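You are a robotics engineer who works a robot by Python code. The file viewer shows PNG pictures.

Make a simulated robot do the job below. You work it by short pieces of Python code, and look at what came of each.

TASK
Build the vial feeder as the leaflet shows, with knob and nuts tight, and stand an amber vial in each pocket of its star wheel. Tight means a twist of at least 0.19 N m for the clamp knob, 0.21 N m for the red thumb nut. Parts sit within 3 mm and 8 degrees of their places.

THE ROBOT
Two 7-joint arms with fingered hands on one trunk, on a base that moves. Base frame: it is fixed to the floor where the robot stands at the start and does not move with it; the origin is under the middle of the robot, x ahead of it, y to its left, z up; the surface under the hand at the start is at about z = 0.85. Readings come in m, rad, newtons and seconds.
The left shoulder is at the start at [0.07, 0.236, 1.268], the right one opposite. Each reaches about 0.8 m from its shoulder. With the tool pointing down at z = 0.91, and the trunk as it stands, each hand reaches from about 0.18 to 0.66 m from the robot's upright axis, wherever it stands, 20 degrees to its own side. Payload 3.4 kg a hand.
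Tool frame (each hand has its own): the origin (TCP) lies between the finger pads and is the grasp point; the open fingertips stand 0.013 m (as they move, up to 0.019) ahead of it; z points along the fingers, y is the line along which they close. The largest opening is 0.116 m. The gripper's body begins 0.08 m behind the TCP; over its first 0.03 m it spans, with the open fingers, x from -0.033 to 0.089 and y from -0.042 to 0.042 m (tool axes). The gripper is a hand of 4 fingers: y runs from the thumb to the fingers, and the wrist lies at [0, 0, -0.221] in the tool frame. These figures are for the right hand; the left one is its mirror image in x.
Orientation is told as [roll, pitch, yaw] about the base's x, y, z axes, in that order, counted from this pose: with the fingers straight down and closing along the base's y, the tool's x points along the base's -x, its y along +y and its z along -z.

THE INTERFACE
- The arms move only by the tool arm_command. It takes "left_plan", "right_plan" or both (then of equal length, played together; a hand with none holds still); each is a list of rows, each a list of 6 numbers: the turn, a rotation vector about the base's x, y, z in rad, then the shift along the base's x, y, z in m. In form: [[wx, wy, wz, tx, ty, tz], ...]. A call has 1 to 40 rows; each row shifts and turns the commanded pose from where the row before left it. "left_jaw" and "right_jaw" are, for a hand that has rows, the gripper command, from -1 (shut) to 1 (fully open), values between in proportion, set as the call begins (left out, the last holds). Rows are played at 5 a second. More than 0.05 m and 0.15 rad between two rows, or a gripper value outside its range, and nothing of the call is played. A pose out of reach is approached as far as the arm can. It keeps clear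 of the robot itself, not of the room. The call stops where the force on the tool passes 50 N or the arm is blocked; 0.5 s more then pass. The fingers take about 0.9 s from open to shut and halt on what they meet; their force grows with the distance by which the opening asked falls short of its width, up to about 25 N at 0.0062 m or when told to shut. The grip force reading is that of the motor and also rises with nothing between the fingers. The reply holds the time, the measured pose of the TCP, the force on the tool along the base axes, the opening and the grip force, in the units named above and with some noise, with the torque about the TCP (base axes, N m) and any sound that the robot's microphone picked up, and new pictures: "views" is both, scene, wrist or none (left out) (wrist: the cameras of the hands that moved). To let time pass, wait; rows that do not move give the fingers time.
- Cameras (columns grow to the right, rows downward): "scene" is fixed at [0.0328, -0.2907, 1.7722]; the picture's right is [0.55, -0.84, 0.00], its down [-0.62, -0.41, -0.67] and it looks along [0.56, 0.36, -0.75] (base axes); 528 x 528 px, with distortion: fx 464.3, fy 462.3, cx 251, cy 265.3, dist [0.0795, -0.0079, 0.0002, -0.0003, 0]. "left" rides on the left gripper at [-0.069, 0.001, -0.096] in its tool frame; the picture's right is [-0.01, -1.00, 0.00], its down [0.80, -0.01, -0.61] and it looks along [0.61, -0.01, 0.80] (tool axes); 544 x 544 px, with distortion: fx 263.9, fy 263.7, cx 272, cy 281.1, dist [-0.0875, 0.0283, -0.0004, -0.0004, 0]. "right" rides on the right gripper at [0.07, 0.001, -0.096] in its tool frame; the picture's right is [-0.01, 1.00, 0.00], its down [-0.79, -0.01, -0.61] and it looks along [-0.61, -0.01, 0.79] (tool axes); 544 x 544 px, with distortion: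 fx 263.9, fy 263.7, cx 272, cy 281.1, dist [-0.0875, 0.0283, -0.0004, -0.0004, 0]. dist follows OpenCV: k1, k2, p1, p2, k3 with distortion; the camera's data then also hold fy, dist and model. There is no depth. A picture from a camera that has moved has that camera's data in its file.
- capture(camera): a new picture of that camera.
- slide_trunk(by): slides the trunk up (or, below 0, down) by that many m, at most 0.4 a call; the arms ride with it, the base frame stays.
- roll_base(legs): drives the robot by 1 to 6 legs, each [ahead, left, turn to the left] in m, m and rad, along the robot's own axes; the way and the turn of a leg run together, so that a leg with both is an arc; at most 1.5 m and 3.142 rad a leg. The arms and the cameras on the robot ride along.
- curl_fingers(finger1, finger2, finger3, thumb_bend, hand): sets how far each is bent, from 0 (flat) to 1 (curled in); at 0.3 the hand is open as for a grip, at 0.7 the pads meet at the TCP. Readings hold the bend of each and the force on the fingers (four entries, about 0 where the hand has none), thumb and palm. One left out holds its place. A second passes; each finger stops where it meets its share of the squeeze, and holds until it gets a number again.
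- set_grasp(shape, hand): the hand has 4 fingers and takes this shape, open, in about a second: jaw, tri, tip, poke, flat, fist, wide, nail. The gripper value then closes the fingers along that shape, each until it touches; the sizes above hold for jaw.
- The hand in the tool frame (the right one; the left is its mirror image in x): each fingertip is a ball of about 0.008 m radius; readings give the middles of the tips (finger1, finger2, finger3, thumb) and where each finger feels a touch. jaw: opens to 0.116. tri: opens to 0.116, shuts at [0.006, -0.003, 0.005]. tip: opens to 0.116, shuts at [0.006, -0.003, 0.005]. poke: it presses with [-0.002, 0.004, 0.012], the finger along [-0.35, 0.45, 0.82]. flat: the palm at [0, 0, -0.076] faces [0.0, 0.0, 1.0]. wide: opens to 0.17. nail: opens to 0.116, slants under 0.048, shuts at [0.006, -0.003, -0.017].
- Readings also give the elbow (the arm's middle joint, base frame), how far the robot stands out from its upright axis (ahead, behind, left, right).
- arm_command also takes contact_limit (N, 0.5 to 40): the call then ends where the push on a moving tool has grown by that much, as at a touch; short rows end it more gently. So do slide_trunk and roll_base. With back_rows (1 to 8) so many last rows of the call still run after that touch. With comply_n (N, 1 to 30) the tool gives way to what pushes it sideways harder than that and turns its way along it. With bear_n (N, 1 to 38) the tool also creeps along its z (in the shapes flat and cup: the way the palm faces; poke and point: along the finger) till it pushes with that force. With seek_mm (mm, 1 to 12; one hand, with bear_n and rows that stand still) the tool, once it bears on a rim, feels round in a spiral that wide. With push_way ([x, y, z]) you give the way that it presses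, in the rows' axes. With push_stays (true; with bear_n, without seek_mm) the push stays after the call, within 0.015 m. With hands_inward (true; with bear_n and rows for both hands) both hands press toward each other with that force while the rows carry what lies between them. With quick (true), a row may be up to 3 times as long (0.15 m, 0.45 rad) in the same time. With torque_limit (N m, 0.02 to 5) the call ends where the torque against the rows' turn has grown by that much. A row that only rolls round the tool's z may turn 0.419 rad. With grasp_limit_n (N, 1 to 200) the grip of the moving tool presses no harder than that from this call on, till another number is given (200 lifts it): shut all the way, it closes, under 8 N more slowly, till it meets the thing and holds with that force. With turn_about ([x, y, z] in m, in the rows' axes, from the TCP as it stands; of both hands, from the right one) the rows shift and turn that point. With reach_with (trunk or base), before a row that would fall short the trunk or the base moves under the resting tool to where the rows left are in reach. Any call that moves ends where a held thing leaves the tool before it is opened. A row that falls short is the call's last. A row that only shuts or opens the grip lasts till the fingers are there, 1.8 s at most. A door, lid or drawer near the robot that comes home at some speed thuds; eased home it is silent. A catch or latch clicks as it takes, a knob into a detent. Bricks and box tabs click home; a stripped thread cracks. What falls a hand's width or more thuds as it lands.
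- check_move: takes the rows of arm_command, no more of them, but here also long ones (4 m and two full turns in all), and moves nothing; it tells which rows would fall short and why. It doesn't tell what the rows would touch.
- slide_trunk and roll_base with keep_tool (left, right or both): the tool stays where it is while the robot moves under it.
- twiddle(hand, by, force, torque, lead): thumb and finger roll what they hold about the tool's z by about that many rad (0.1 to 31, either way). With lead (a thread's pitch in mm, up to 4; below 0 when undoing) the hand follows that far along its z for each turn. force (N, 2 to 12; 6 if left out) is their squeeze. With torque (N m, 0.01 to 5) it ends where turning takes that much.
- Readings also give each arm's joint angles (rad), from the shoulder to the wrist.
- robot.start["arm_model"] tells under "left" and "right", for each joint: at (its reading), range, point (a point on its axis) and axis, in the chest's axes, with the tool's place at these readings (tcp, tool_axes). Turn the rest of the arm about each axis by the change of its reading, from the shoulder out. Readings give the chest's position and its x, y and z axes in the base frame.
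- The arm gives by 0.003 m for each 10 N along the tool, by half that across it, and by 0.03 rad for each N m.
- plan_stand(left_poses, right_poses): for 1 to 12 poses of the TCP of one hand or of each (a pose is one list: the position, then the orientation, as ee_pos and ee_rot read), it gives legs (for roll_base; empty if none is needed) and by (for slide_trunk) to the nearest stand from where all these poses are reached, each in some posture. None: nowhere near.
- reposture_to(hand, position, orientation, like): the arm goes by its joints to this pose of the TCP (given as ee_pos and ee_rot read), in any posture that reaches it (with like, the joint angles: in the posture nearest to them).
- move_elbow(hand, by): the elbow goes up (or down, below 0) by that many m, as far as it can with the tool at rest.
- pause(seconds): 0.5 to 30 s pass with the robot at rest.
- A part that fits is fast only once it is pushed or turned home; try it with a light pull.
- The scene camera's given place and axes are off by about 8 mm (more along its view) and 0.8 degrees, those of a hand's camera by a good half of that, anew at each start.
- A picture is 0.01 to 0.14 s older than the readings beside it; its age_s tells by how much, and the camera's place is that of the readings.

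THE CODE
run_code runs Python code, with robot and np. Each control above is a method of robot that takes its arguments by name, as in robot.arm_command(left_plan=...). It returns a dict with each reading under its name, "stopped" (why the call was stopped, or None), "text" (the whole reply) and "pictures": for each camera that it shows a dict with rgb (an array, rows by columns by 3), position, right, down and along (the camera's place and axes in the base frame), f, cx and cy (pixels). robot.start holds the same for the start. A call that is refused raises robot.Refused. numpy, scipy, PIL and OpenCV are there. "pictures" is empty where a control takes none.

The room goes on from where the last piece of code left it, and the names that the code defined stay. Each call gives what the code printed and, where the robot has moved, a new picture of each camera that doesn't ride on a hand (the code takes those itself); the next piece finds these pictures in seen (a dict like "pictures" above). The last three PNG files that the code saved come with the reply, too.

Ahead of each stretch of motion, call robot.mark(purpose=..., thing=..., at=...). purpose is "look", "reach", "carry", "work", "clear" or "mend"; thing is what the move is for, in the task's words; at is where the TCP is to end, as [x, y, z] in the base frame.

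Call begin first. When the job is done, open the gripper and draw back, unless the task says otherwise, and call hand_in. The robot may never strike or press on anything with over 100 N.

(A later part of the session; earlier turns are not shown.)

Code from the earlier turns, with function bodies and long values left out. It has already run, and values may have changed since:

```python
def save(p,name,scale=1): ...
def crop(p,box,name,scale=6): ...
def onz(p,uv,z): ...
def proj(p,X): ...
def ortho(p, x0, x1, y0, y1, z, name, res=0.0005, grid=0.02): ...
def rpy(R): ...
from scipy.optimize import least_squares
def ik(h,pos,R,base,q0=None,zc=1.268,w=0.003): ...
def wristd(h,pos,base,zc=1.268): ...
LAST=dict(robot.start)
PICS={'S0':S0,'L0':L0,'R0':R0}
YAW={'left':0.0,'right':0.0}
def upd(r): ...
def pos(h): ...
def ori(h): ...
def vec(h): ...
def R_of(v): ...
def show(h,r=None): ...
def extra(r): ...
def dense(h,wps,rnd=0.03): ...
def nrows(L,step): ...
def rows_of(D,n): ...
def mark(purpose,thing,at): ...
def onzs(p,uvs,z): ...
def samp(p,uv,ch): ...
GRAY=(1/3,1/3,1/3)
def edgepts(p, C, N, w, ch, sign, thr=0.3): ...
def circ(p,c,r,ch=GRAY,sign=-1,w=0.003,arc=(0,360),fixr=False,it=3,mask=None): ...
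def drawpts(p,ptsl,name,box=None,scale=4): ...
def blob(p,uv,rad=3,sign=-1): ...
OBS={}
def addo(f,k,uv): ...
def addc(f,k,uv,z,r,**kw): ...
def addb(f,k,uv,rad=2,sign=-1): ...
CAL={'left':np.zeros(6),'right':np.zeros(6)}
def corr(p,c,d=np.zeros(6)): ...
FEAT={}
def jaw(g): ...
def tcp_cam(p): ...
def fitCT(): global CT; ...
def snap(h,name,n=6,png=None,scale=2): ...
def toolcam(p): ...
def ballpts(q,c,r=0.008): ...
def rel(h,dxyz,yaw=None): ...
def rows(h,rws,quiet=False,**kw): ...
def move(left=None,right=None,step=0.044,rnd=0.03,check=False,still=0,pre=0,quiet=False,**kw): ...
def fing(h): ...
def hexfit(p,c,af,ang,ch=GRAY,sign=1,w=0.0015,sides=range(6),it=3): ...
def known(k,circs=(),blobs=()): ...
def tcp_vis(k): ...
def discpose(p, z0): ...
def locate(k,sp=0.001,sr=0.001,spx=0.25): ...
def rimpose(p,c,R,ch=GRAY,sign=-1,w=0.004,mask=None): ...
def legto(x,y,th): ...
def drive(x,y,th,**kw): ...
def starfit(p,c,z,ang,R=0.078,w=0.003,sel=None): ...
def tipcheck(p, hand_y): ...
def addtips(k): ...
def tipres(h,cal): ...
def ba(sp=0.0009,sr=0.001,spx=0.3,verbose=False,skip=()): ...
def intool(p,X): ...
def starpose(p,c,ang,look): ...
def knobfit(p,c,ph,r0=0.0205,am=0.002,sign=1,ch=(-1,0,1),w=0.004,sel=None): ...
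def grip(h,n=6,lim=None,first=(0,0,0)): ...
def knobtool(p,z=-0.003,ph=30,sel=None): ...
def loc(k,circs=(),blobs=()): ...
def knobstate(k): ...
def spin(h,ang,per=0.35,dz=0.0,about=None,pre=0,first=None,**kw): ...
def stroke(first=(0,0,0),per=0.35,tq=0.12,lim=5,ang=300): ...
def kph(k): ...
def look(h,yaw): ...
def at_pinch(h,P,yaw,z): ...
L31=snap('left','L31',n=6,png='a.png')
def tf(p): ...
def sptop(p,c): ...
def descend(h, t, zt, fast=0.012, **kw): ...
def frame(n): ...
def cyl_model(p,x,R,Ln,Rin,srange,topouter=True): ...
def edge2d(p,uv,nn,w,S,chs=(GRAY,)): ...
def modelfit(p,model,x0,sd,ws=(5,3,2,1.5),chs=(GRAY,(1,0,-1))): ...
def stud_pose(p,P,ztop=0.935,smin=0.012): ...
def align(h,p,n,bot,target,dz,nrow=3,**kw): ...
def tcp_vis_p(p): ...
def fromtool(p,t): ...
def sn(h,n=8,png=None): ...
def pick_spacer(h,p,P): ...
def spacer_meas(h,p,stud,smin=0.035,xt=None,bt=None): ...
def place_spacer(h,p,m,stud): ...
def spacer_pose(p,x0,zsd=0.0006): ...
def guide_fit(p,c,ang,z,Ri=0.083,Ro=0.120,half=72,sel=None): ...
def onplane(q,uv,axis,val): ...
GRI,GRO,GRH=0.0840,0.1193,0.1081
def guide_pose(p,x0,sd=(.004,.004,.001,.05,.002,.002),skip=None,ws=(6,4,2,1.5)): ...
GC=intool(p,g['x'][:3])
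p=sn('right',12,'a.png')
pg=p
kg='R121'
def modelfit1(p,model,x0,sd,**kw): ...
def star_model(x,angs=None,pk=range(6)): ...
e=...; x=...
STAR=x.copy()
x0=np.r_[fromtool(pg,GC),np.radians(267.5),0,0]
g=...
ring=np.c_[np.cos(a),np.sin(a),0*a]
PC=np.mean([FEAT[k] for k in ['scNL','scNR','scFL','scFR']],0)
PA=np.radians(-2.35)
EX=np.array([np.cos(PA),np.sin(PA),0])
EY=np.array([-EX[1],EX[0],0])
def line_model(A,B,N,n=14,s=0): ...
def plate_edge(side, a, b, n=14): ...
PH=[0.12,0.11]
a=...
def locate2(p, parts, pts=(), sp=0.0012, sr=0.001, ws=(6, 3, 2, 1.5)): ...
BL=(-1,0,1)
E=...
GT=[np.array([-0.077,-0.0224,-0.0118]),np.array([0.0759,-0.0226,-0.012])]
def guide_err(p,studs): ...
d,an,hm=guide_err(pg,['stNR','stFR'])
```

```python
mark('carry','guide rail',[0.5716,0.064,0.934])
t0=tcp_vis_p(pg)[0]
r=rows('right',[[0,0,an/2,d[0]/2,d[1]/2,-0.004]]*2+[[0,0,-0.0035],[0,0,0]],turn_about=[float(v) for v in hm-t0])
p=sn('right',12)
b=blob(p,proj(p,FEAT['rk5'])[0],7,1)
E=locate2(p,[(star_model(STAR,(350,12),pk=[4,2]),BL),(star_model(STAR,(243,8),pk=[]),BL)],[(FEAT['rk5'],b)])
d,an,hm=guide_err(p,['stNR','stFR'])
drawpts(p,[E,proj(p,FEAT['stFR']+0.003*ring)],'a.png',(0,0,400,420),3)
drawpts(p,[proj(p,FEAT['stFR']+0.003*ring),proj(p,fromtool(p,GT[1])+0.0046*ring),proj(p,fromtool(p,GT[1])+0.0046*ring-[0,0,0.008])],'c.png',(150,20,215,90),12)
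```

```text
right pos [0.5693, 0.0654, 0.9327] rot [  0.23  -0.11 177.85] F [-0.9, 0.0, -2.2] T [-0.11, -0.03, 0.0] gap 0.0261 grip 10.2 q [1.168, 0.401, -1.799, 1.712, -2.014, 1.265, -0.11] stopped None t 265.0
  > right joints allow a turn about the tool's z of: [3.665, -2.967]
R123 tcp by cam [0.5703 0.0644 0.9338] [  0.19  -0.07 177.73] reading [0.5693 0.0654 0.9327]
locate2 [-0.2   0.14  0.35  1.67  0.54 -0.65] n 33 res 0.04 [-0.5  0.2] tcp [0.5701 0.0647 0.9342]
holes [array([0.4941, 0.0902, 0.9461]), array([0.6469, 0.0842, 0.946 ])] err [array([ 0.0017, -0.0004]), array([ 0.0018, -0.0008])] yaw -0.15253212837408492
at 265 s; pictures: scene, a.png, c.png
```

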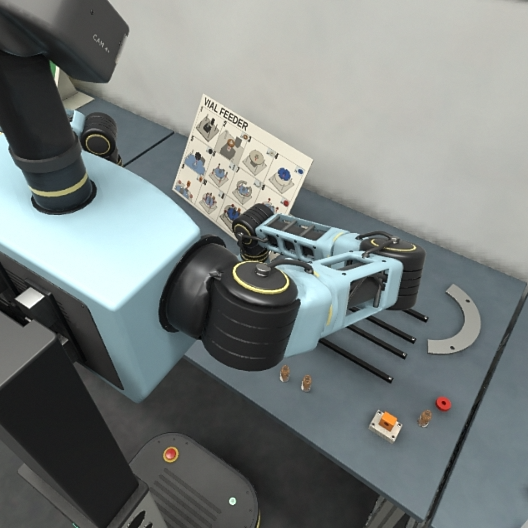

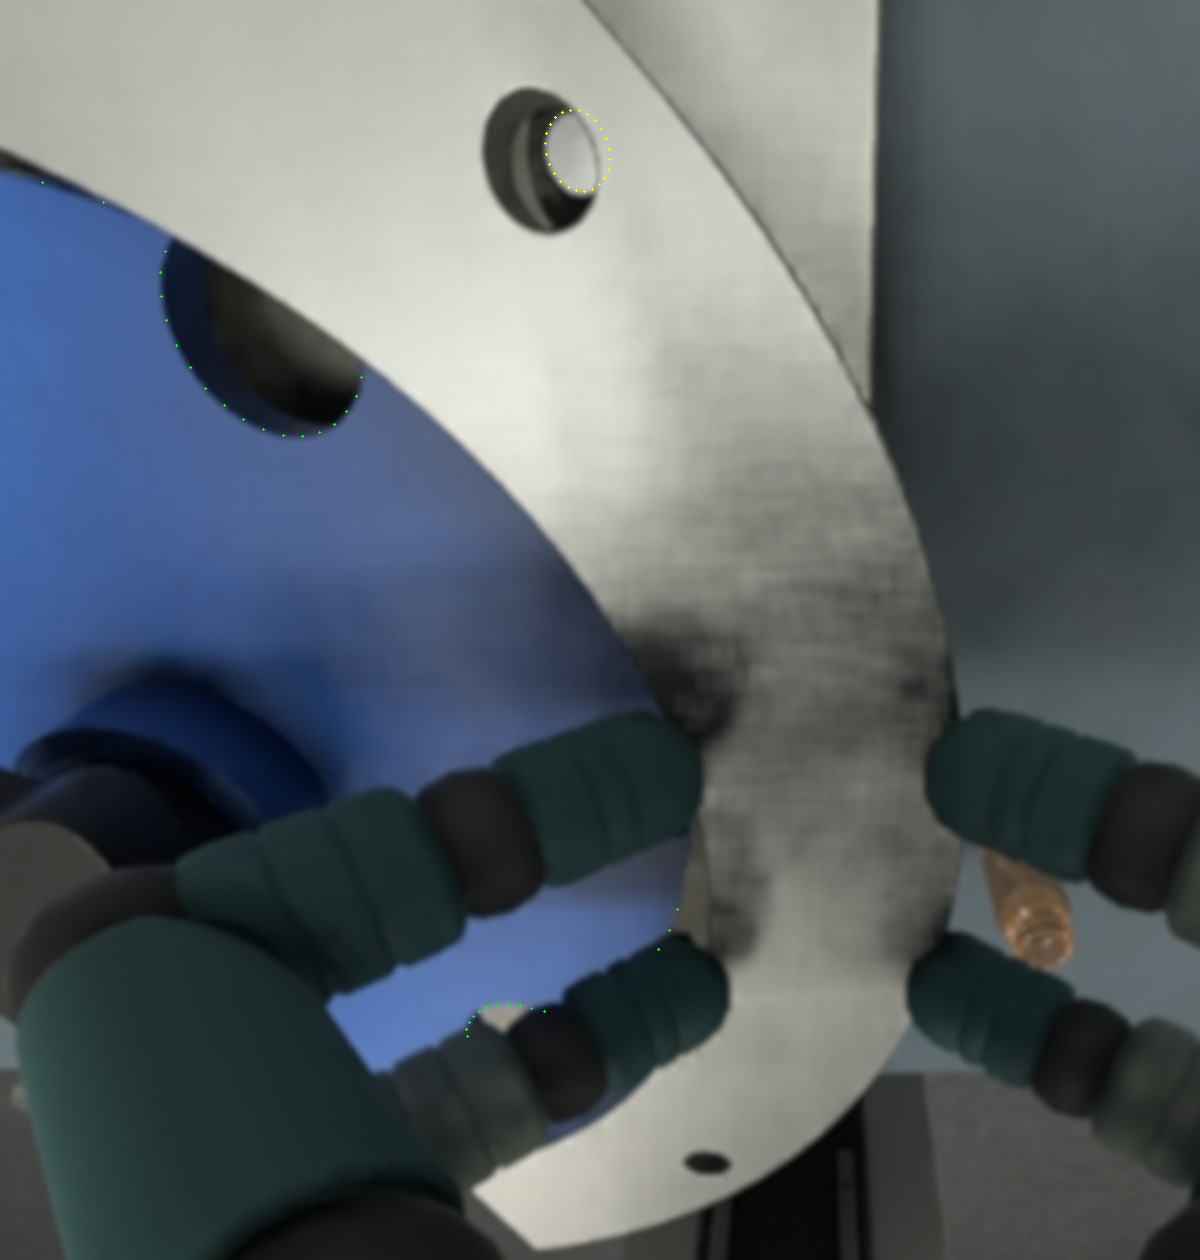

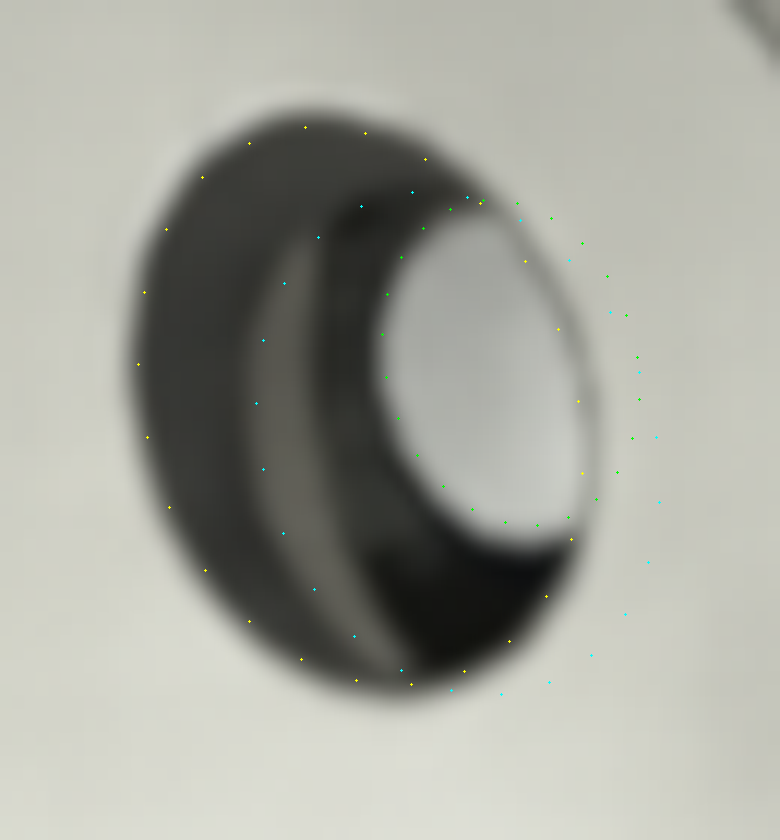

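```python
mark('carry','guide rail',[0.5716,0.064,0.917])
r=rows('right',[[0,0,-0.002,0.0014,-0.0005,-0.0005]]+[[0,0,-0.002]]*10,contact_limit=3);fing('right')
p=sn('right',10,'a.png')
```

```text
right pos [0.5719, 0.0655, 0.916] rot [  0.11   0.   177.73] F [0.4, -0.2, -1.4] T [-0.01, -0.05, -0.01] gap 0.026 grip 9.7 q [1.138, 0.386, -1.813, 1.66, -2.035, 1.229, -0.126] stopped stopped in row 11 (right hand): the force on the tool changed by as much as was asked; the commanded pose now lies on the row's line, as far along as the tool got t 268.0
  > right joints allow a turn about the tool's z of: [3.665, -2.967]
  > stopped in row 11 (right hand): the force on the tool changed by as much as was asked; the commanded pose now lies on the row's line, as far along as the tool got
right tips [[0.0186, 0.0194, -0.0174], [-0.0188, 0.0199, -0.0181], [-0.0188, -0.0201, -0.0187], [0.0187, -0.0207, -0.0178]] f [8.2, 6.2, 7.4, 0.0, 7.5, 0.1]
R124 tcp by cam [0.5727 0.0642 0.9158] [  0.01   0.08 177.75] reading [0.5719 0.0655 0.916 ]
at 268 s; pictures: scene, a.png
```

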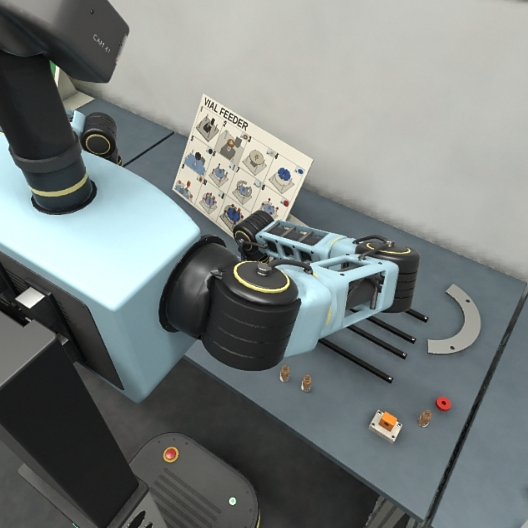

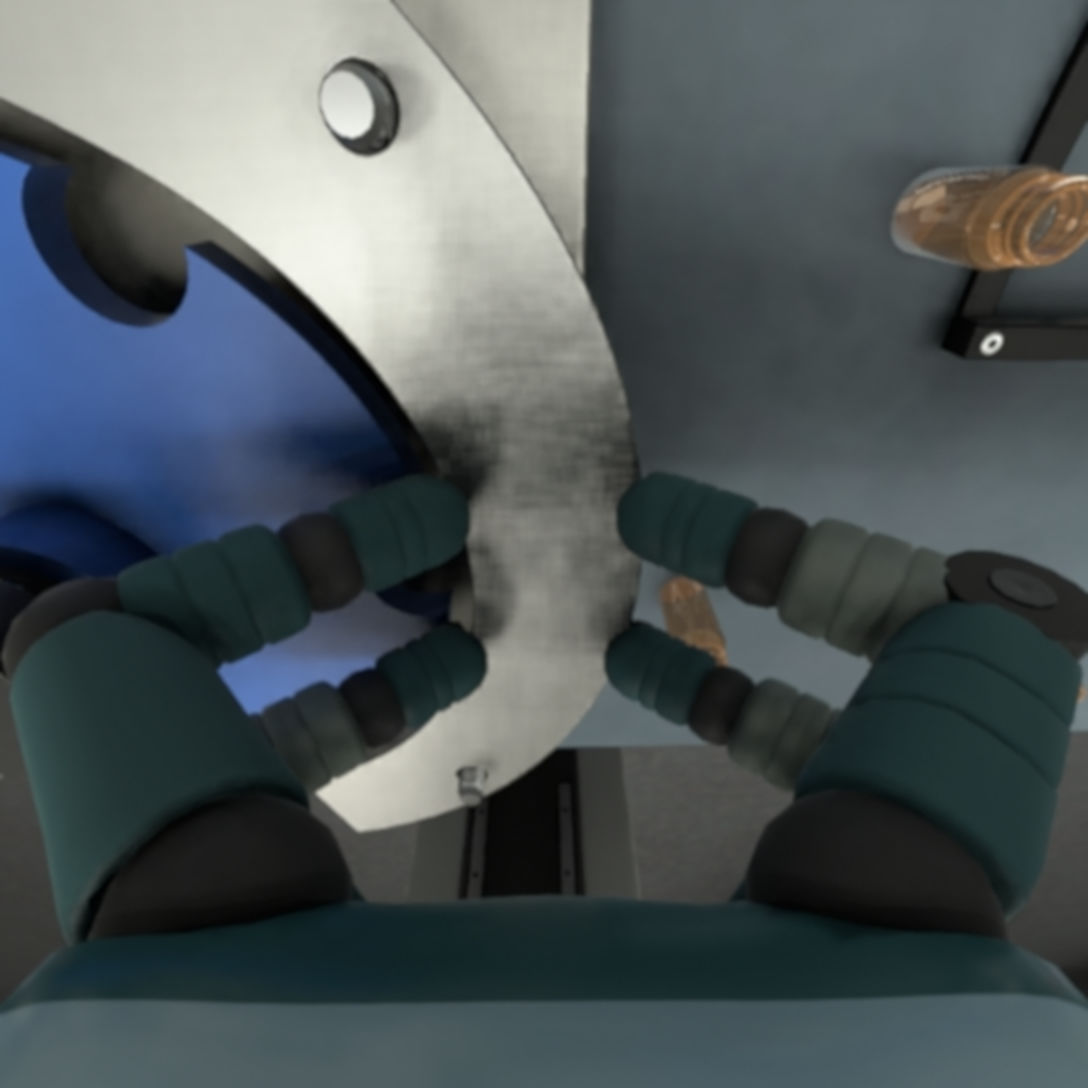

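```python
x,y,z=pos('right')
mark('clear','guide rail',[x,y,0.97])
r=rows('right',[[0,0,0.0008],[0,0,0.002],[0,0,0.003],[0,0,0.012],[0,0,0.02],[0,0,0.014]],jaw=jaw(0.045));fing('right')
p=sn('right',10,'a.png')
b=blob(p,proj(p,FEAT['rk5'])[0],6,1);b6=blob(p,proj(p,FEAT['rk6'])[0],6,1)
o=circ(p,FEAT['stFR'],0.003,w=0.002)
E=locate2(p,[(star_model(STAR,(350,12),pk=[4]),BL)],[(FEAT['rk5'],b),(FEAT['stFR'],o['uv'])])
g=guide_pose(p,[0.5752,0.163,0.928,np.radians(267.6),0,0],sd=(.002,.002,.003,.02,.02,.02),skip=lambda t,R:R==GRH or t<-10 or t>60 or (R==GRO and t>30),ws=(3,2,1.5));print(g['x'],g['e'])
for k in ['R2','R5']:
    g2=guide_pose(PICS[k],[0.816,-0.274,0.860,np.radians(266),0,0],sd=(.01,.01,.001,.1,.002,.002),skip=lambda t,R:(R==GRO and t<10) or (t<-40),ws=(8,5,3,2));print(k,g2['x'],np.degrees(g2['x'][3]),g2['e'],g2['mid'])
```

```text
right pos [0.5716, 0.0673, 0.9671] rot [  0.11  -0.06 177.79] F [1.0, 0.3, -0.8] T [0.0, -0.01, 0.01] gap 0.0448 grip 0.0 q [1.218, 0.424, -1.758, 1.778, -1.967, 1.325, -0.099] stopped None t 270.6
  > right joints allow a turn about the tool's z of: [3.665, -2.967]
right tips [[0.019, 0.027, -0.015], [-0.0194, 0.0278, -0.0149], [-0.0185, -0.0274, -0.0138], [0.0194, -0.0282, -0.0138]] f [0.0, 0.0, 0.0, 0.0, 0.0, 0.0]
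R125 tcp by cam [0.5721 0.0672 0.9661] [  0.04  -0.04 177.74] reading [0.5716 0.0673 0.9671]
locate2 [-0.06 -0.88 -0.02  0.48  0.14 -0.78] n 24 res 0.07 [-0.2  0.1 -0.8 -1. ] tcp [0.572  0.0664 0.9661]
[ 0.5746  0.163   0.9261  4.7288 -0.0077 -0.0168] 0.09308553459456542
R2 [ 0.8074 -0.2691  0.8652  4.6177 -0.0003  0.0003] 264.5771084172139 0.13190849261759507 [ 0.798  -0.3684  0.8652]
R5 [ 0.8107 -0.2726  0.8621  4.6349 -0.0004  0.0003] 265.56078784683143 0.11961943974244851 [ 0.803  -0.372   0.8621]
at 271 s; pictures: scene, a.png
```

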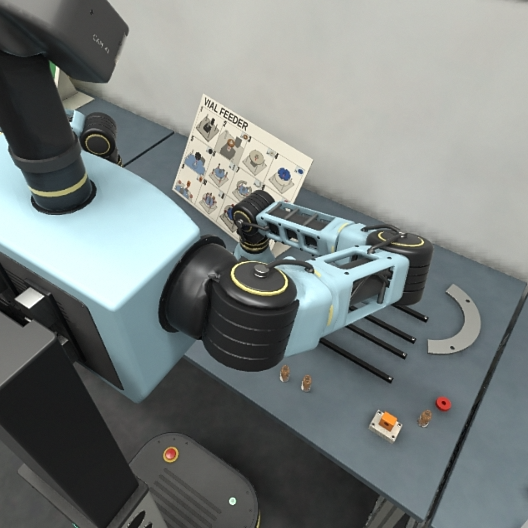

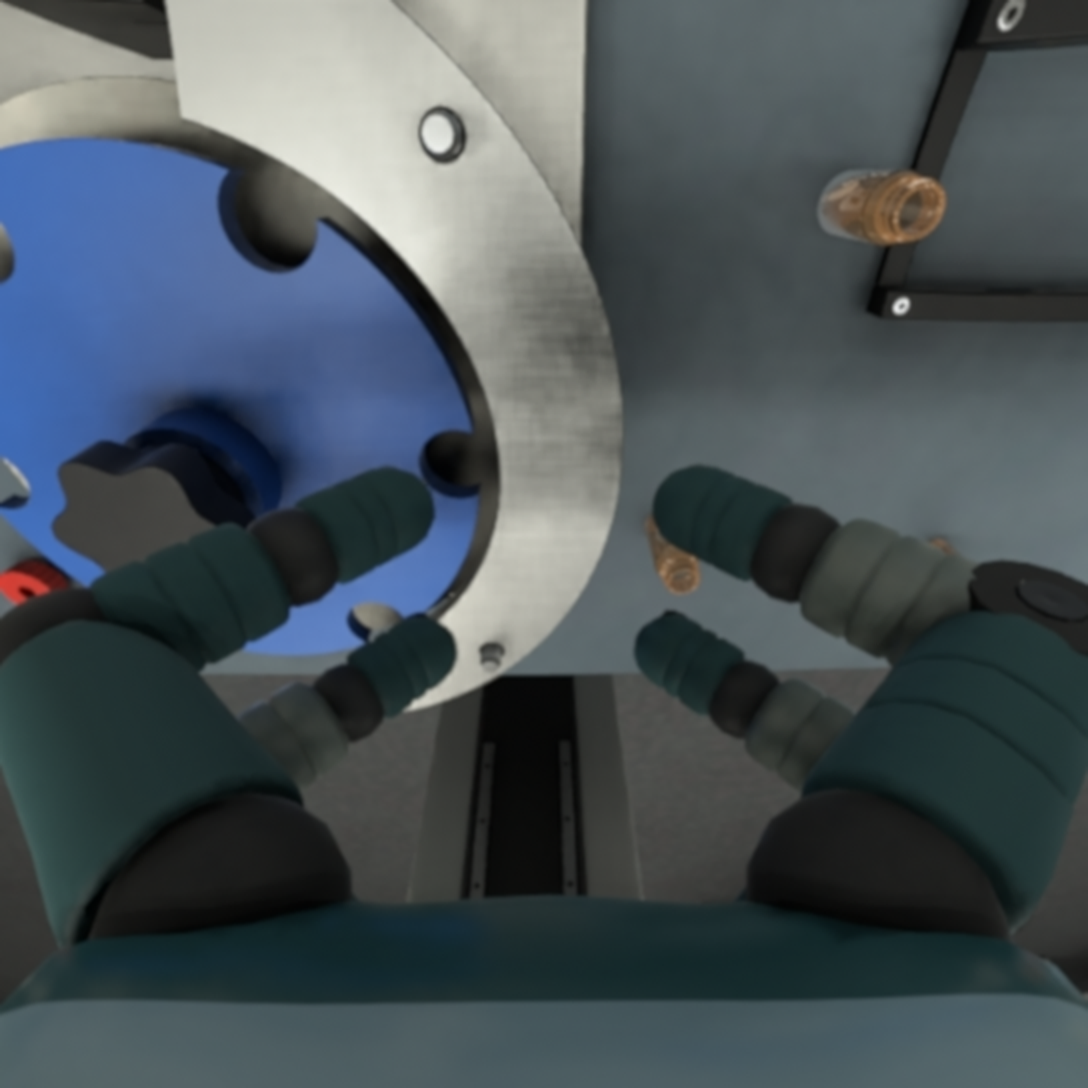

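```python
B=(0.30,0.06,0.262)
def viaB(P,B):
    x0,y0,t0=LAST['robot x, y, heading'];a=t0-B[2];d=np.array([[np.cos(a),-np.sin(a)],[np.sin(a),np.cos(a)]])@(np.array(P[:2])-B[:2])
    return [x0+d[0],y0+d[1],P[2],P[3]+np.degrees(a)]
T=viaB([0.805,-0.374,0.98,-4.5],B);print(T)
mark('reach','guide rail',T[:3])
r=move(right=[[0.585,-0.03,1.0,145],[0.60,-0.3,1.0,40],T],right_jaw=jaw(0.047))
mark('reach','guide rail',[0.805,-0.374,0.98])
r=drive(*B)
p=sn('right',8,'a.png')
g2=guide_pose(p,[0.812,-0.274,0.860,np.radians(265.5),0,0],sd=(.01,.01,.001,.1,.002,.002),skip=lambda t,R:t>40 and R!=GRH,ws=(10,6,3,2));print(g2['x'],np.degrees(g2['x'][3]),g2['e'],g2['mid'])
```

```text
[np.float64(0.5649001152454692), np.float64(-0.44786062925258874), 0.98, np.float64(-19.797973129992982)]
right pos [0.5653, -0.4523, 0.981] rot [  0.17   0.11 -19.71] F [0.0, 0.2, -1.0] T [-0.01, -0.02, 0.01] gap 0.0466 grip 0.2 q [0.977, 1.508, -1.471, 1.447, -1.541, 1.077, 1.843] stopped None t 277.5
  > right joints allow a turn about the tool's z of: [1.047, -4.712]
[0.3, 0.063, 0.272] None [0.427, 0.263, 0.571, 0.635]

left pos [0.5414, 0.4497, 1.0311] rot [ -0.17  -0.06 -94.19] F [0.3, -1.0, -0.4] T [0.0, 0.0, 0.03] gap 0.0367 grip 0.2 q [1.677, 1.436, -2.107, 2.255, 1.302, -1.234, 0.513] stopped None t 279.6
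right pos [0.8104, -0.3688, 0.9815] rot [ 0.17  0.17 -4.01] F [-0.3, -0.2, 0.0] T [0.0, 0.01, -0.03] gap 0.0466 grip 0.0 q [0.977, 1.508, -1.471, 1.447, -1.541, 1.077, 1.845] stopped None t 279.6
R126 tcp by cam [ 0.811  -0.3699  0.9804] [ 0.1   0.12 -4.01] reading [ 0.8104 -0.3688  0.9815]
[ 0.8118 -0.2758  0.8594  4.7123 -0.0004 -0.    ] 269.9953441883121 0.057807834627676837 [ 0.8118 -0.3755  0.8594]
at 280 s; pictures: scene, a.png
```

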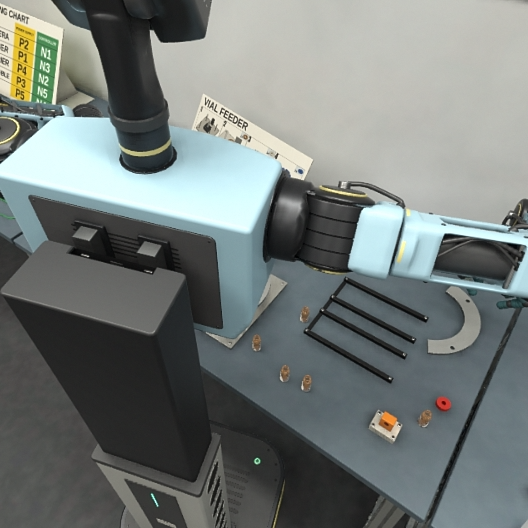

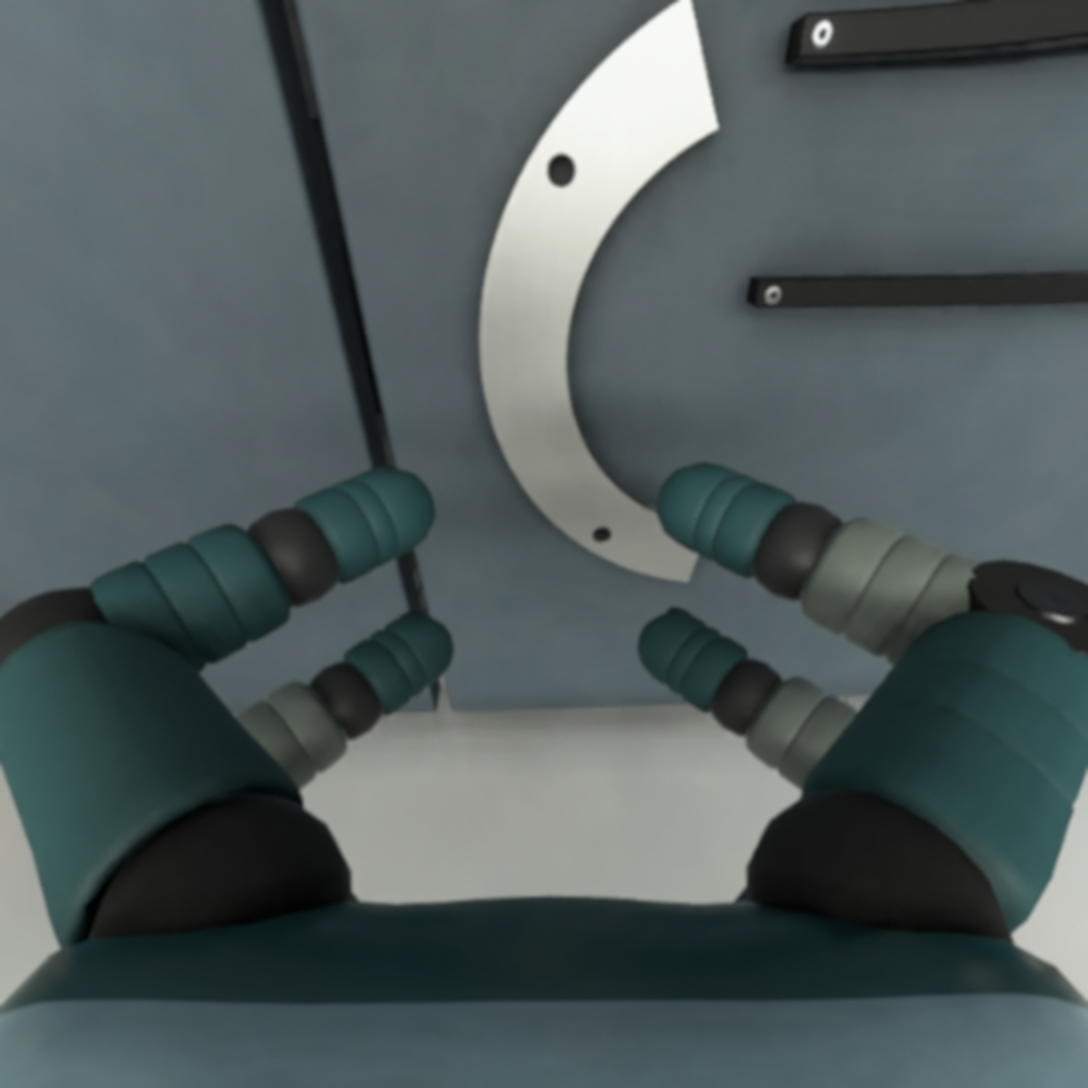

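```python
import inspect
print(FEAT)
print(pos('right'),ori('right'),YAW)
save(p,'a.png') if False else None
```

```text
{'nut1': array([0.4618, 0.4105, 0.8645]), 'nut2': array([0.4831, 0.3411, 0.8645]), 'nut4': array([0.8582, 0.0162, 0.8645]), 'sp1': array([0.4597, 0.4938, 0.911 ]), 'sp2': array([0.646 , 0.4275, 0.911 ]), 'sp3': array([ 0.4999, -0.2101,  0.911 ]), 'sp4': array([ 0.4305, -0.2654,  0.911 ]), 'scNL': array([0.4793, 0.2671, 0.8612]), 'scNR': array([0.4715, 0.067 , 0.8612]), 'scFL': array([0.699 , 0.258 , 0.8612]), 'g1a': array([ 0.6172, -0.1306,  0.8711]), 'g1b': array([ 0.7695, -0.1366,  0.8711]), 'stNL': array([0.5018, 0.2425, 0.935 ]), 'scFR': array([0.6915, 0.058 , 0.8611]), 'stNR': array([0.4958, 0.0898, 0.9349]), 'phS': array([0.6871, 0.1514, 0.9133]), 'phB': array([0.6876, 0.1645, 0.9133]), 'rk1': array([ 0.5895, -0.2721,  0.8628]), 'rk2': array([ 0.6626, -0.2748,  0.8628]), 'rk3': array([ 0.7121, -0.2771,  0.8628]), 'rk5': array([ 0.5977, -0.0644,  0.8627]), 'rk6': array([ 0.6706, -0.0673,  0.8628]), 'rk7': array([ 0.7202, -0.069 ,  0.8628]), 'rk8': array([ 0.7932, -0.0716,  0.8628]), 'washer': array([0.7883, 0.6108, 0.857 ]), 'stFR': array([0.6487, 0.0834, 0.9349]), 'stFL': array([0.6547, 0.2364, 0.9349]), 'shaft': array([0.5752, 0.163 , 0.9489]), 'dhub': array([0.6076, 0.6072, 0.8728]), 'disc': array([0.6078, 0.6074, 0.8587]), 'star': array([ 0.9309, -0.1429,  0.8575]), 'knob': array([0.5693, 0.4481, 0.8714])}
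[ 0.8104 -0.3688  0.9815] [[-0.9975  0.07   -0.0028]
 [ 0.0699  0.9975  0.0032]
 [ 0.003   0.003  -1.    ]] {'left': np.float64(-94.19426151950734), 'right': np.float64(-4.010704565915763)}
at 280 s; pictures: none, as the robot has not moved
```

```python
p=PICS['R126'];save(p,'a.png',2)
for uv in [(280,84.5),(300.5,267)]: print(onz(p,uv,0.8595))
print(g2['x'],g2['H'],g2['mid'])
ortho(p,0.66,0.96,-0.45,-0.2,0.8595,'b.png',res=0.0003)
```

```text
[ 0.7414 -0.358   0.8595]
[ 0.8933 -0.3466  0.8595]
[ 0.8118 -0.2758  0.8594  4.7123 -0.0004 -0.    ] [array([ 0.7353, -0.3522,  0.8594]), array([ 0.8882, -0.3522,  0.8595])] [ 0.8118 -0.3755  0.8594]
at 280 s; pictures: a.png, b.png
```

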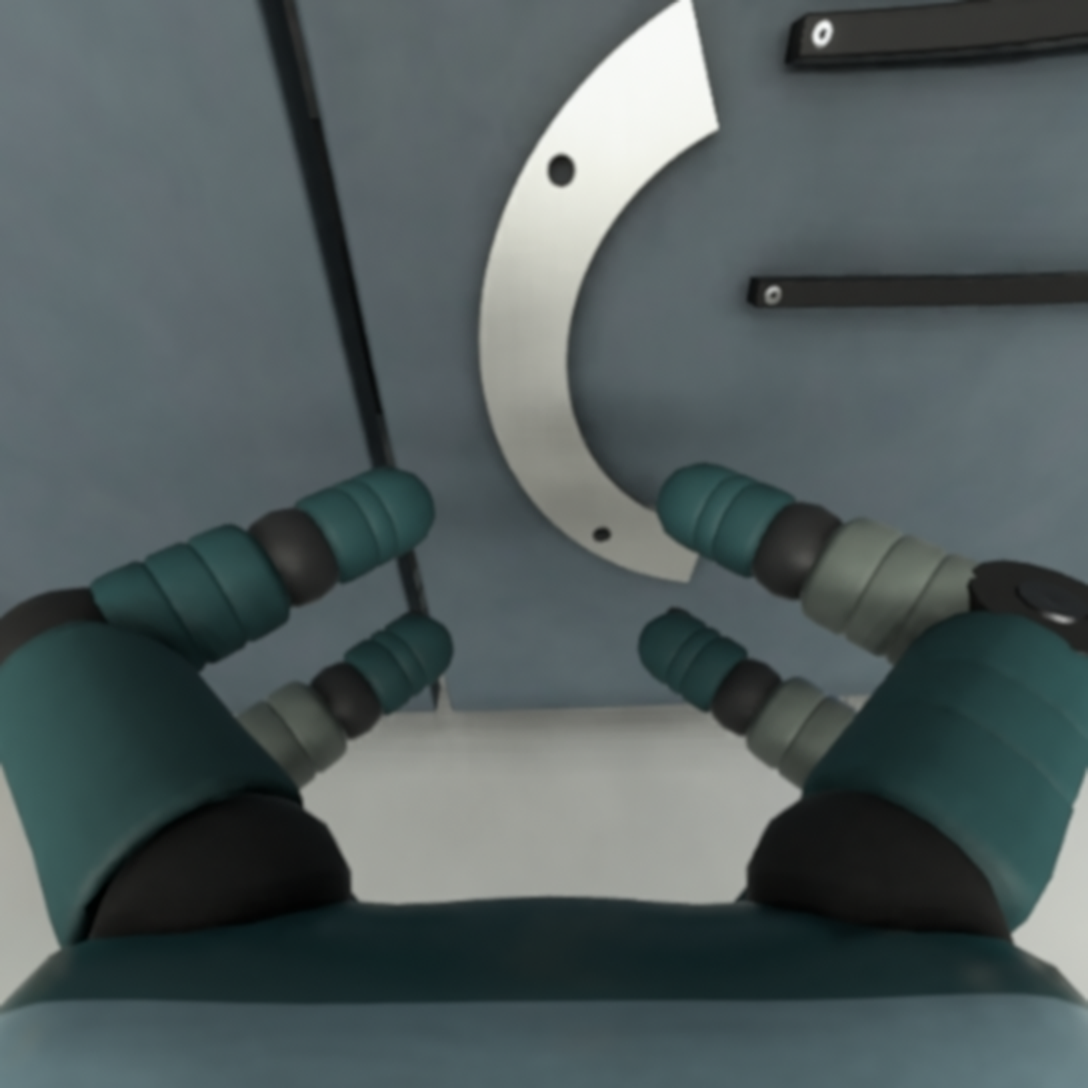

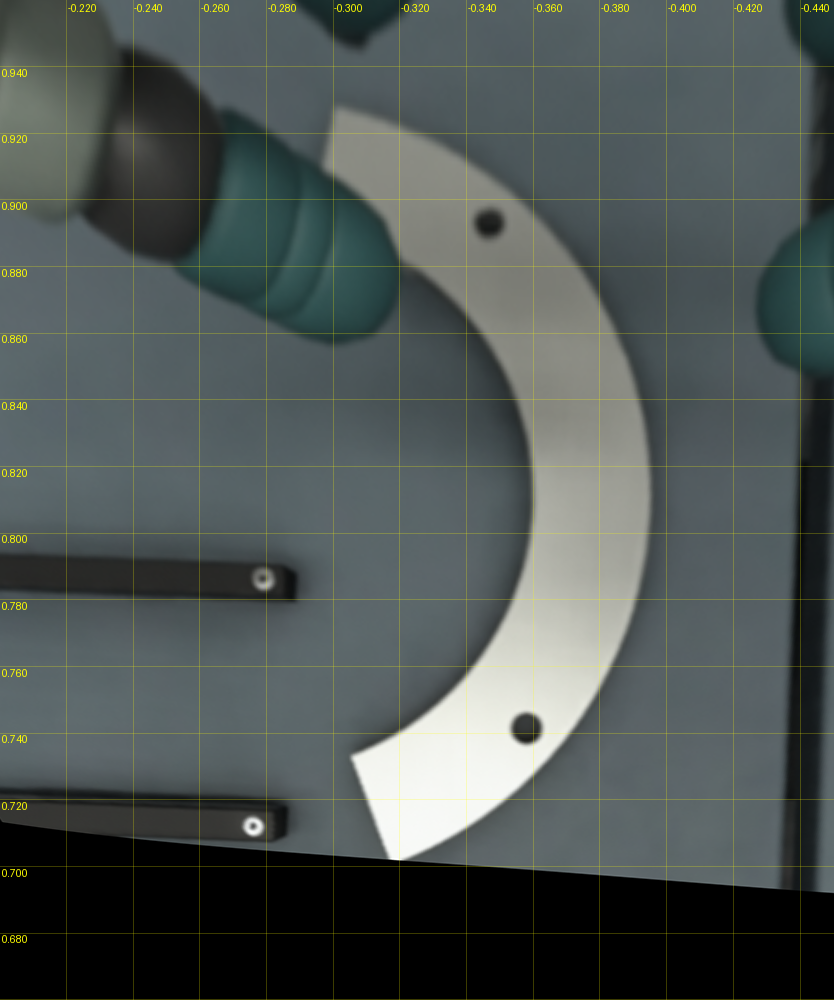

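```python
g2=guide_pose(p,np.array([0.8118,-0.2758,0.8595,np.radians(274.3),0,0]))
print(g2['x'],np.degrees(g2['x'][3]),g2['H'],g2['mid'],g2['e'])
t0,R_=tcp_vis_p(p);print(t0,np.degrees(rpy(R_)),pos('right'))
yawg=np.degrees(g2['x'][3])-270
off=pos('right')-t0;print(off,yawg)
drawpts(p,[g2['M']],'a.png',box=(200,0,400,320),scale=3)
```

```text
[ 0.8123 -0.2758  0.8577  4.7858 -0.0014  0.0006] 274.20341527610447 [array([ 0.7417, -0.3577,  0.8577]), array([ 0.8942, -0.3465,  0.8579])] [ 0.8197 -0.3753  0.8578] 0.08012009065681122
[ 0.811  -0.3699  0.9804] [ 0.1023  0.119  -4.0115] [ 0.8104 -0.3688  0.9815]
[-0.0006  0.0011  0.0011] 4.203415276104465
at 280 s; pictures: a.png
```

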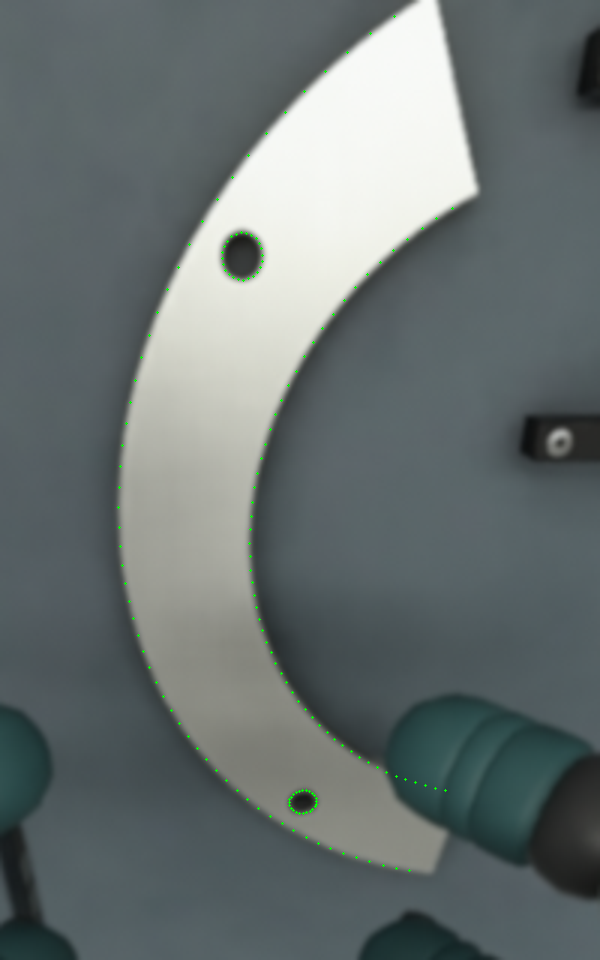

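```python
M=g2['mid']
mark('reach','guide rail',[M[0],M[1],0.846])
move(right=[[M[0]-0.0003,M[1]+0.0005,0.93,4.2],[M[0]-0.0003,M[1]+0.0005,0.872,4.2]],step=0.035)
p=sn('right',png='a.png')
g=guide_pose(p,g2['x'],skip=lambda t,R:abs(t)<22)
print(g['x'],np.degrees(g['x'][3]),g['mid'],g['e'],intool(p,g['mid']))
fing('right')
```

```text
right pos [0.821, -0.3748, 0.8709] rot [ 0.   -0.06  4.24] F [0.2, 0.0, 0.4] T [-0.01, -0.01, -0.04] gap 0.0466 grip 0.1 q [0.81, 1.22, -1.513, 1.056, -1.449, 0.867, 1.553] stopped None t 281.2
  > right joints allow a turn about the tool's z of: [1.396, -4.538]
R127 tcp by cam [ 0.8219 -0.3748  0.8702] [ 0.04 -0.13  4.25] reading [ 0.821  -0.3748  0.8709]
[ 0.813  -0.2752  0.8568  4.7862 -0.0019  0.0003] 274.2290740419984 [ 0.8204 -0.3746  0.8568] 0.14836652591230573 [0.0015 0.0003 0.0134]
right tips [[0.019, 0.0292, -0.0142], [-0.0186, 0.0293, -0.0144], [-0.0187, -0.0286, -0.0143], [0.0194, -0.0282, -0.0138]] f [0.1, 0.0, 0.0, 0.0, 0.1, 0.0]
at 281 s; pictures: scene, a.png
```

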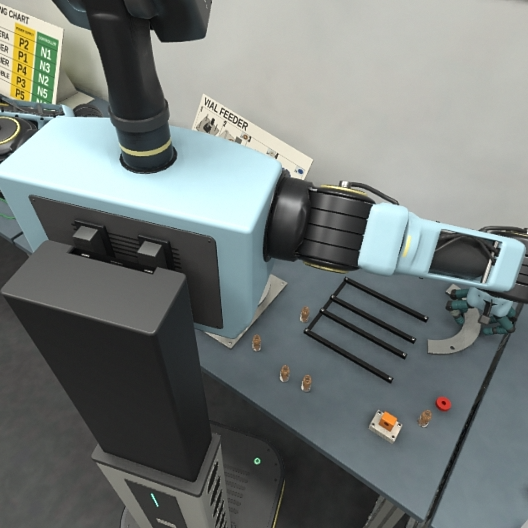

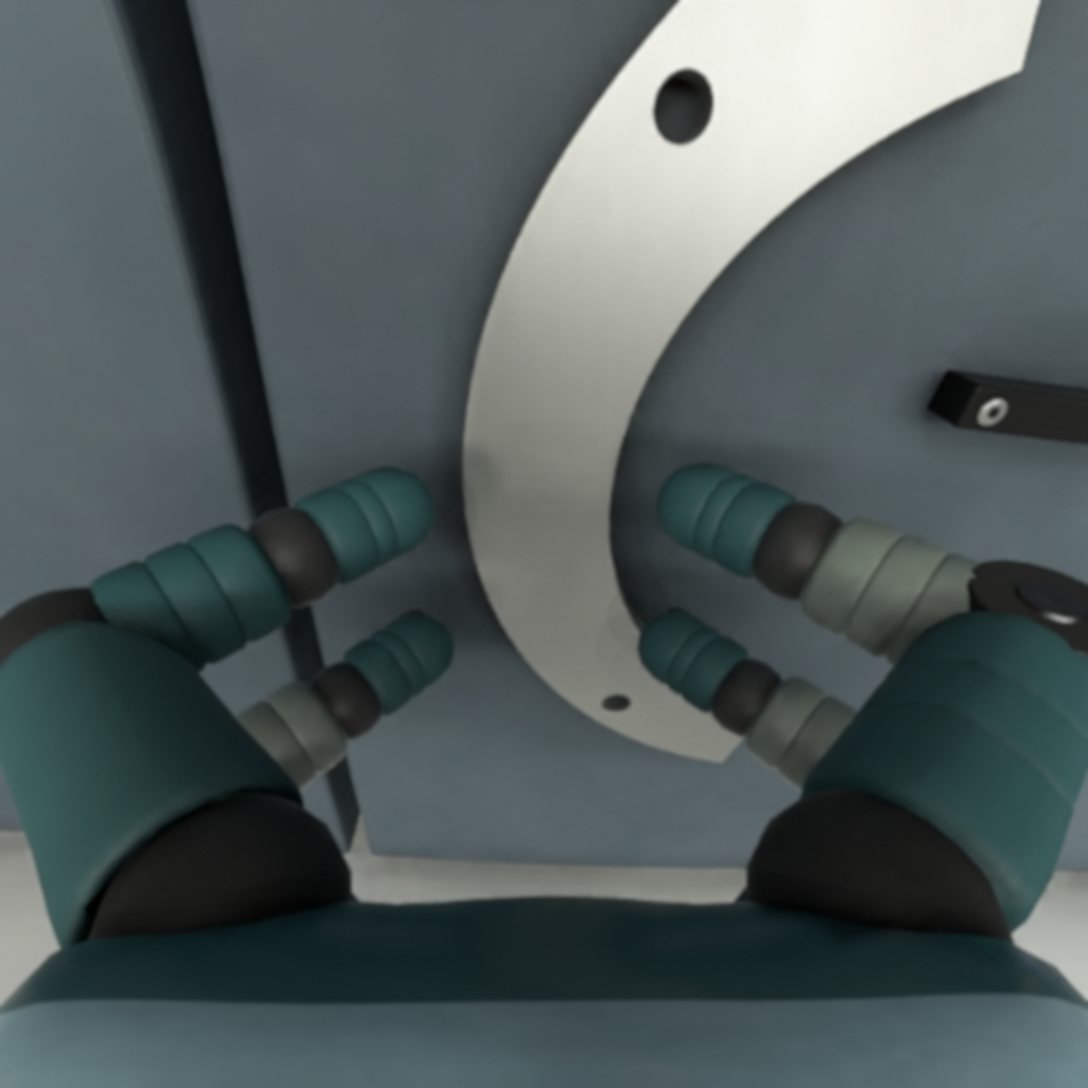

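```python
r=rows('right',[[-0.0013,0.0001,-0.010],[0,0,-0.008],[0,0,-0.005],[0,0,-0.003],[0,0,-0.002],[0,0,-0.002]],contact_limit=3)
fing('right')
```

```text
right pos [0.8171, -0.3746, 0.8449] rot [ 0.   -0.11  4.24] F [-0.1, 0.8, 0.4] T [0.0, 0.0, -0.01] gap 0.046 grip 0.1 q [0.763, 1.147, -1.511, 0.951, -1.414, 0.824, 1.506] stopped stopped in row 6 (right hand): the force on the tool changed by as much as was asked; the commanded pose now lies on the row's line, as far along as the tool got t 283.3
  > right joints allow a turn about the tool's z of: [1.396, -4.363]
  > stopped in row 6 (right hand): the force on the tool changed by as much as was asked; the commanded pose now lies on the row's line, as far along as the tool got
right tips [[0.019, 0.0292, -0.0142], [-0.0186, 0.0293, -0.0144], [-0.0187, -0.0286, -0.0143], [0.0194, -0.0282, -0.0138]] f [0.0, 0.0, 0.0, 0.1, 0.0, 0.0]
at 283 s; pictures: scene
```

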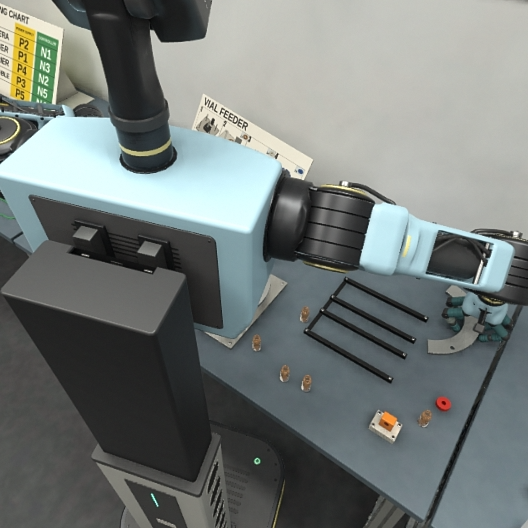

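```python
r=rows('right',[[0,0,0]]*6,jaw=-1,grasp_limit_n=10,bear_n=3);fing('right')
mark('carry','guide rail',[0.579,0.263,0.916])
r=rows('right',[[0,0,0.004],[0,0,0.008],[0,0,0.012],[0,0,0.016]]);fing('right')
p=sn('right',png='a.png')
print(GT)
```

```text
right pos [0.8179, -0.3746, 0.8465] rot [-0.11 -0.11  4.24] F [-1.0, -1.1, 2.9] T [-0.04, 0.0, 0.04] gap 0.0254 grip 10.2 q [0.764, 1.147, -1.51, 0.951, -1.415, 0.827, 1.506] stopped None t 285.6
  > right joints allow a turn about the tool's z of: [1.396, -4.363]
right tips [[0.0189, 0.023, -0.0182], [-0.0192, 0.0208, -0.018], [-0.0188, -0.0206, -0.0184], [0.019, -0.0199, -0.0168]] f [8.0, 8.8, 7.9, 0.0, 10.0, 0.1]
right pos [0.8176, -0.3761, 0.887] rot [-0.11 -0.11  4.24] F [-0.5, 0.5, -1.6] T [-0.04, 0.0, -0.01] gap 0.0251 grip 10.0 q [0.822, 1.276, -1.504, 1.136, -1.48, 0.887, 1.593] stopped None t 287.2
  > right joints allow a turn about the tool's z of: [1.396, -4.538]
right tips [[0.0189, 0.023, -0.0182], [-0.0192, 0.0208, -0.018], [-0.0188, -0.0206, -0.0184], [0.0192, -0.0187, -0.0183]] f [7.9, 8.3, 7.5, 0.1, 8.9, 0.0]
R128 tcp by cam [ 0.818  -0.3751  0.8862] [-0.08 -0.2   4.17] reading [ 0.8176 -0.3761  0.887 ]
[array([-0.077 , -0.0224, -0.0118]), array([ 0.0759, -0.0226, -0.012 ])]
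at 287 s; pictures: scene, a.png
```

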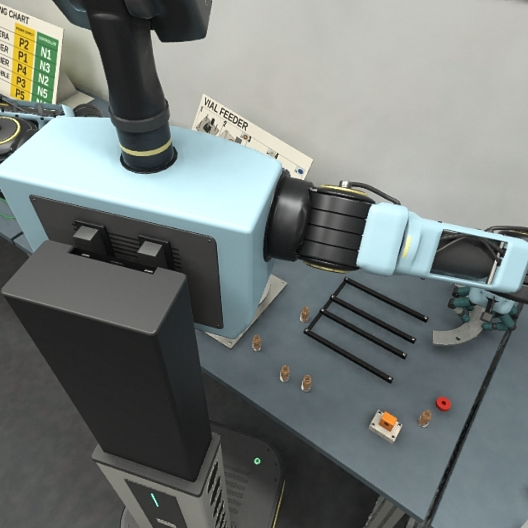

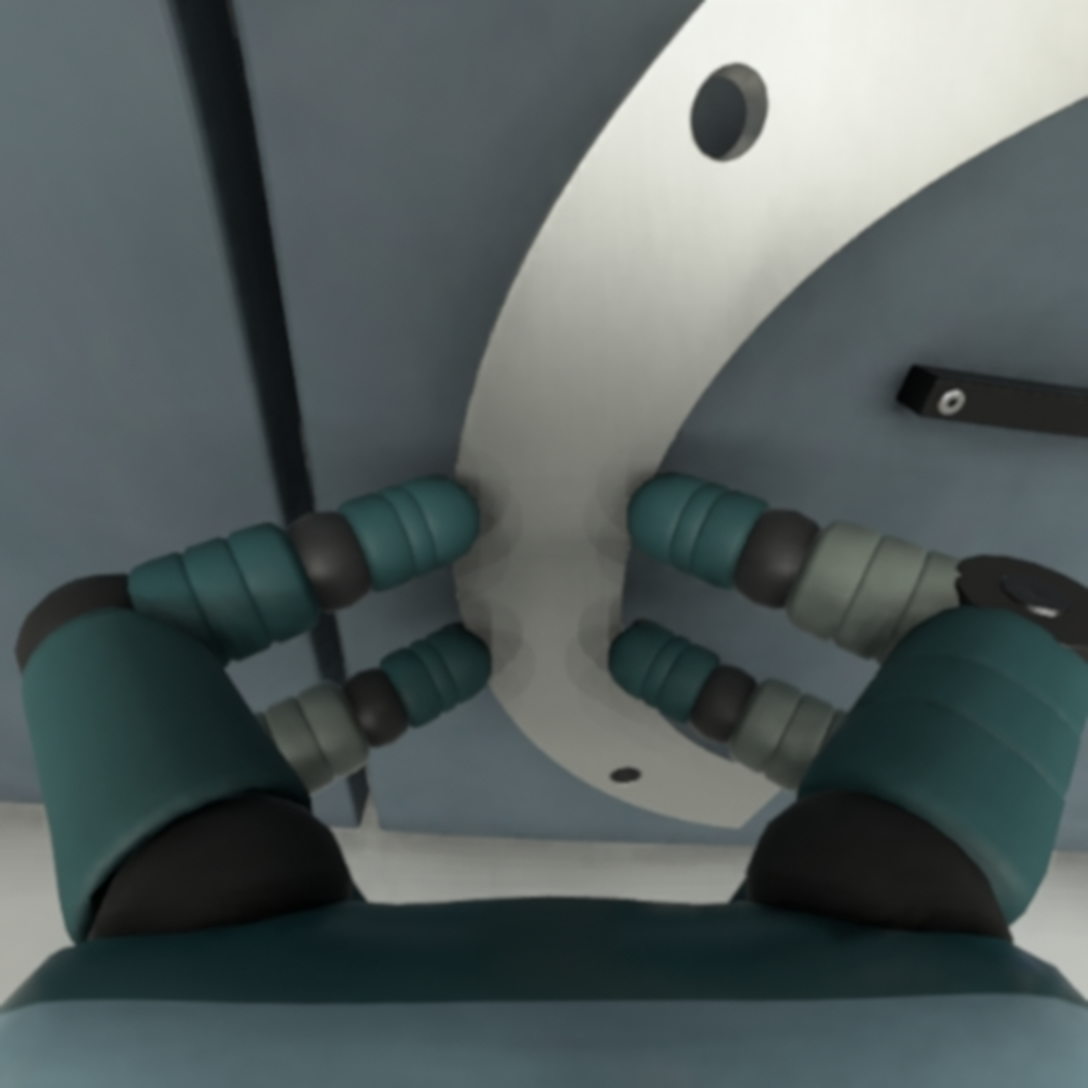

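```python
def guide_in_hand(p,uvs):
    t0,R_=tcp_vis_p(p);z=t0[2]+0.0118
    H=[onz(p,blob(p,uv,rad=rr),z) if rr else onz(p,uv,z) for uv,rr in uvs]
    d=H[1]-H[0];print('hole dist',np.linalg.norm(d))
    u=d/np.linalg.norm(d);nrm=np.array([u[1],-u[0],0]);c=(H[0]+H[1])/2-nrm*GRH*np.cos(np.pi/4)
    x0=np.r_[c,np.arctan2(nrm[1],nrm[0]),0,0]
    g=guide_pose(p,x0,sd=(.003,.003,.001,.03,.02,.02),skip=lambda t,R:abs(t)<22,ws=(5,3,2,1.5))
    print('tilt',np.degrees(g['x'][4:]),'e',g['e'],'H tool',[intool(p,h) for h in g['H']]);return g
g=guide_in_hand(p,[((364.5,56),0),((312.5,387.3),0)])
drawpts(p,[g['M']],'a.png',box=(200,0,544,430),scale=3)
```

```text
hole dist 0.15292476629020582
tilt [-0.0822 -0.0612] e 0.16457715910642648 H tool [array([ 0.0754,  0.0242, -0.0118]), array([-0.0775,  0.0239, -0.0115])]
at 287 s; pictures: a.png
```

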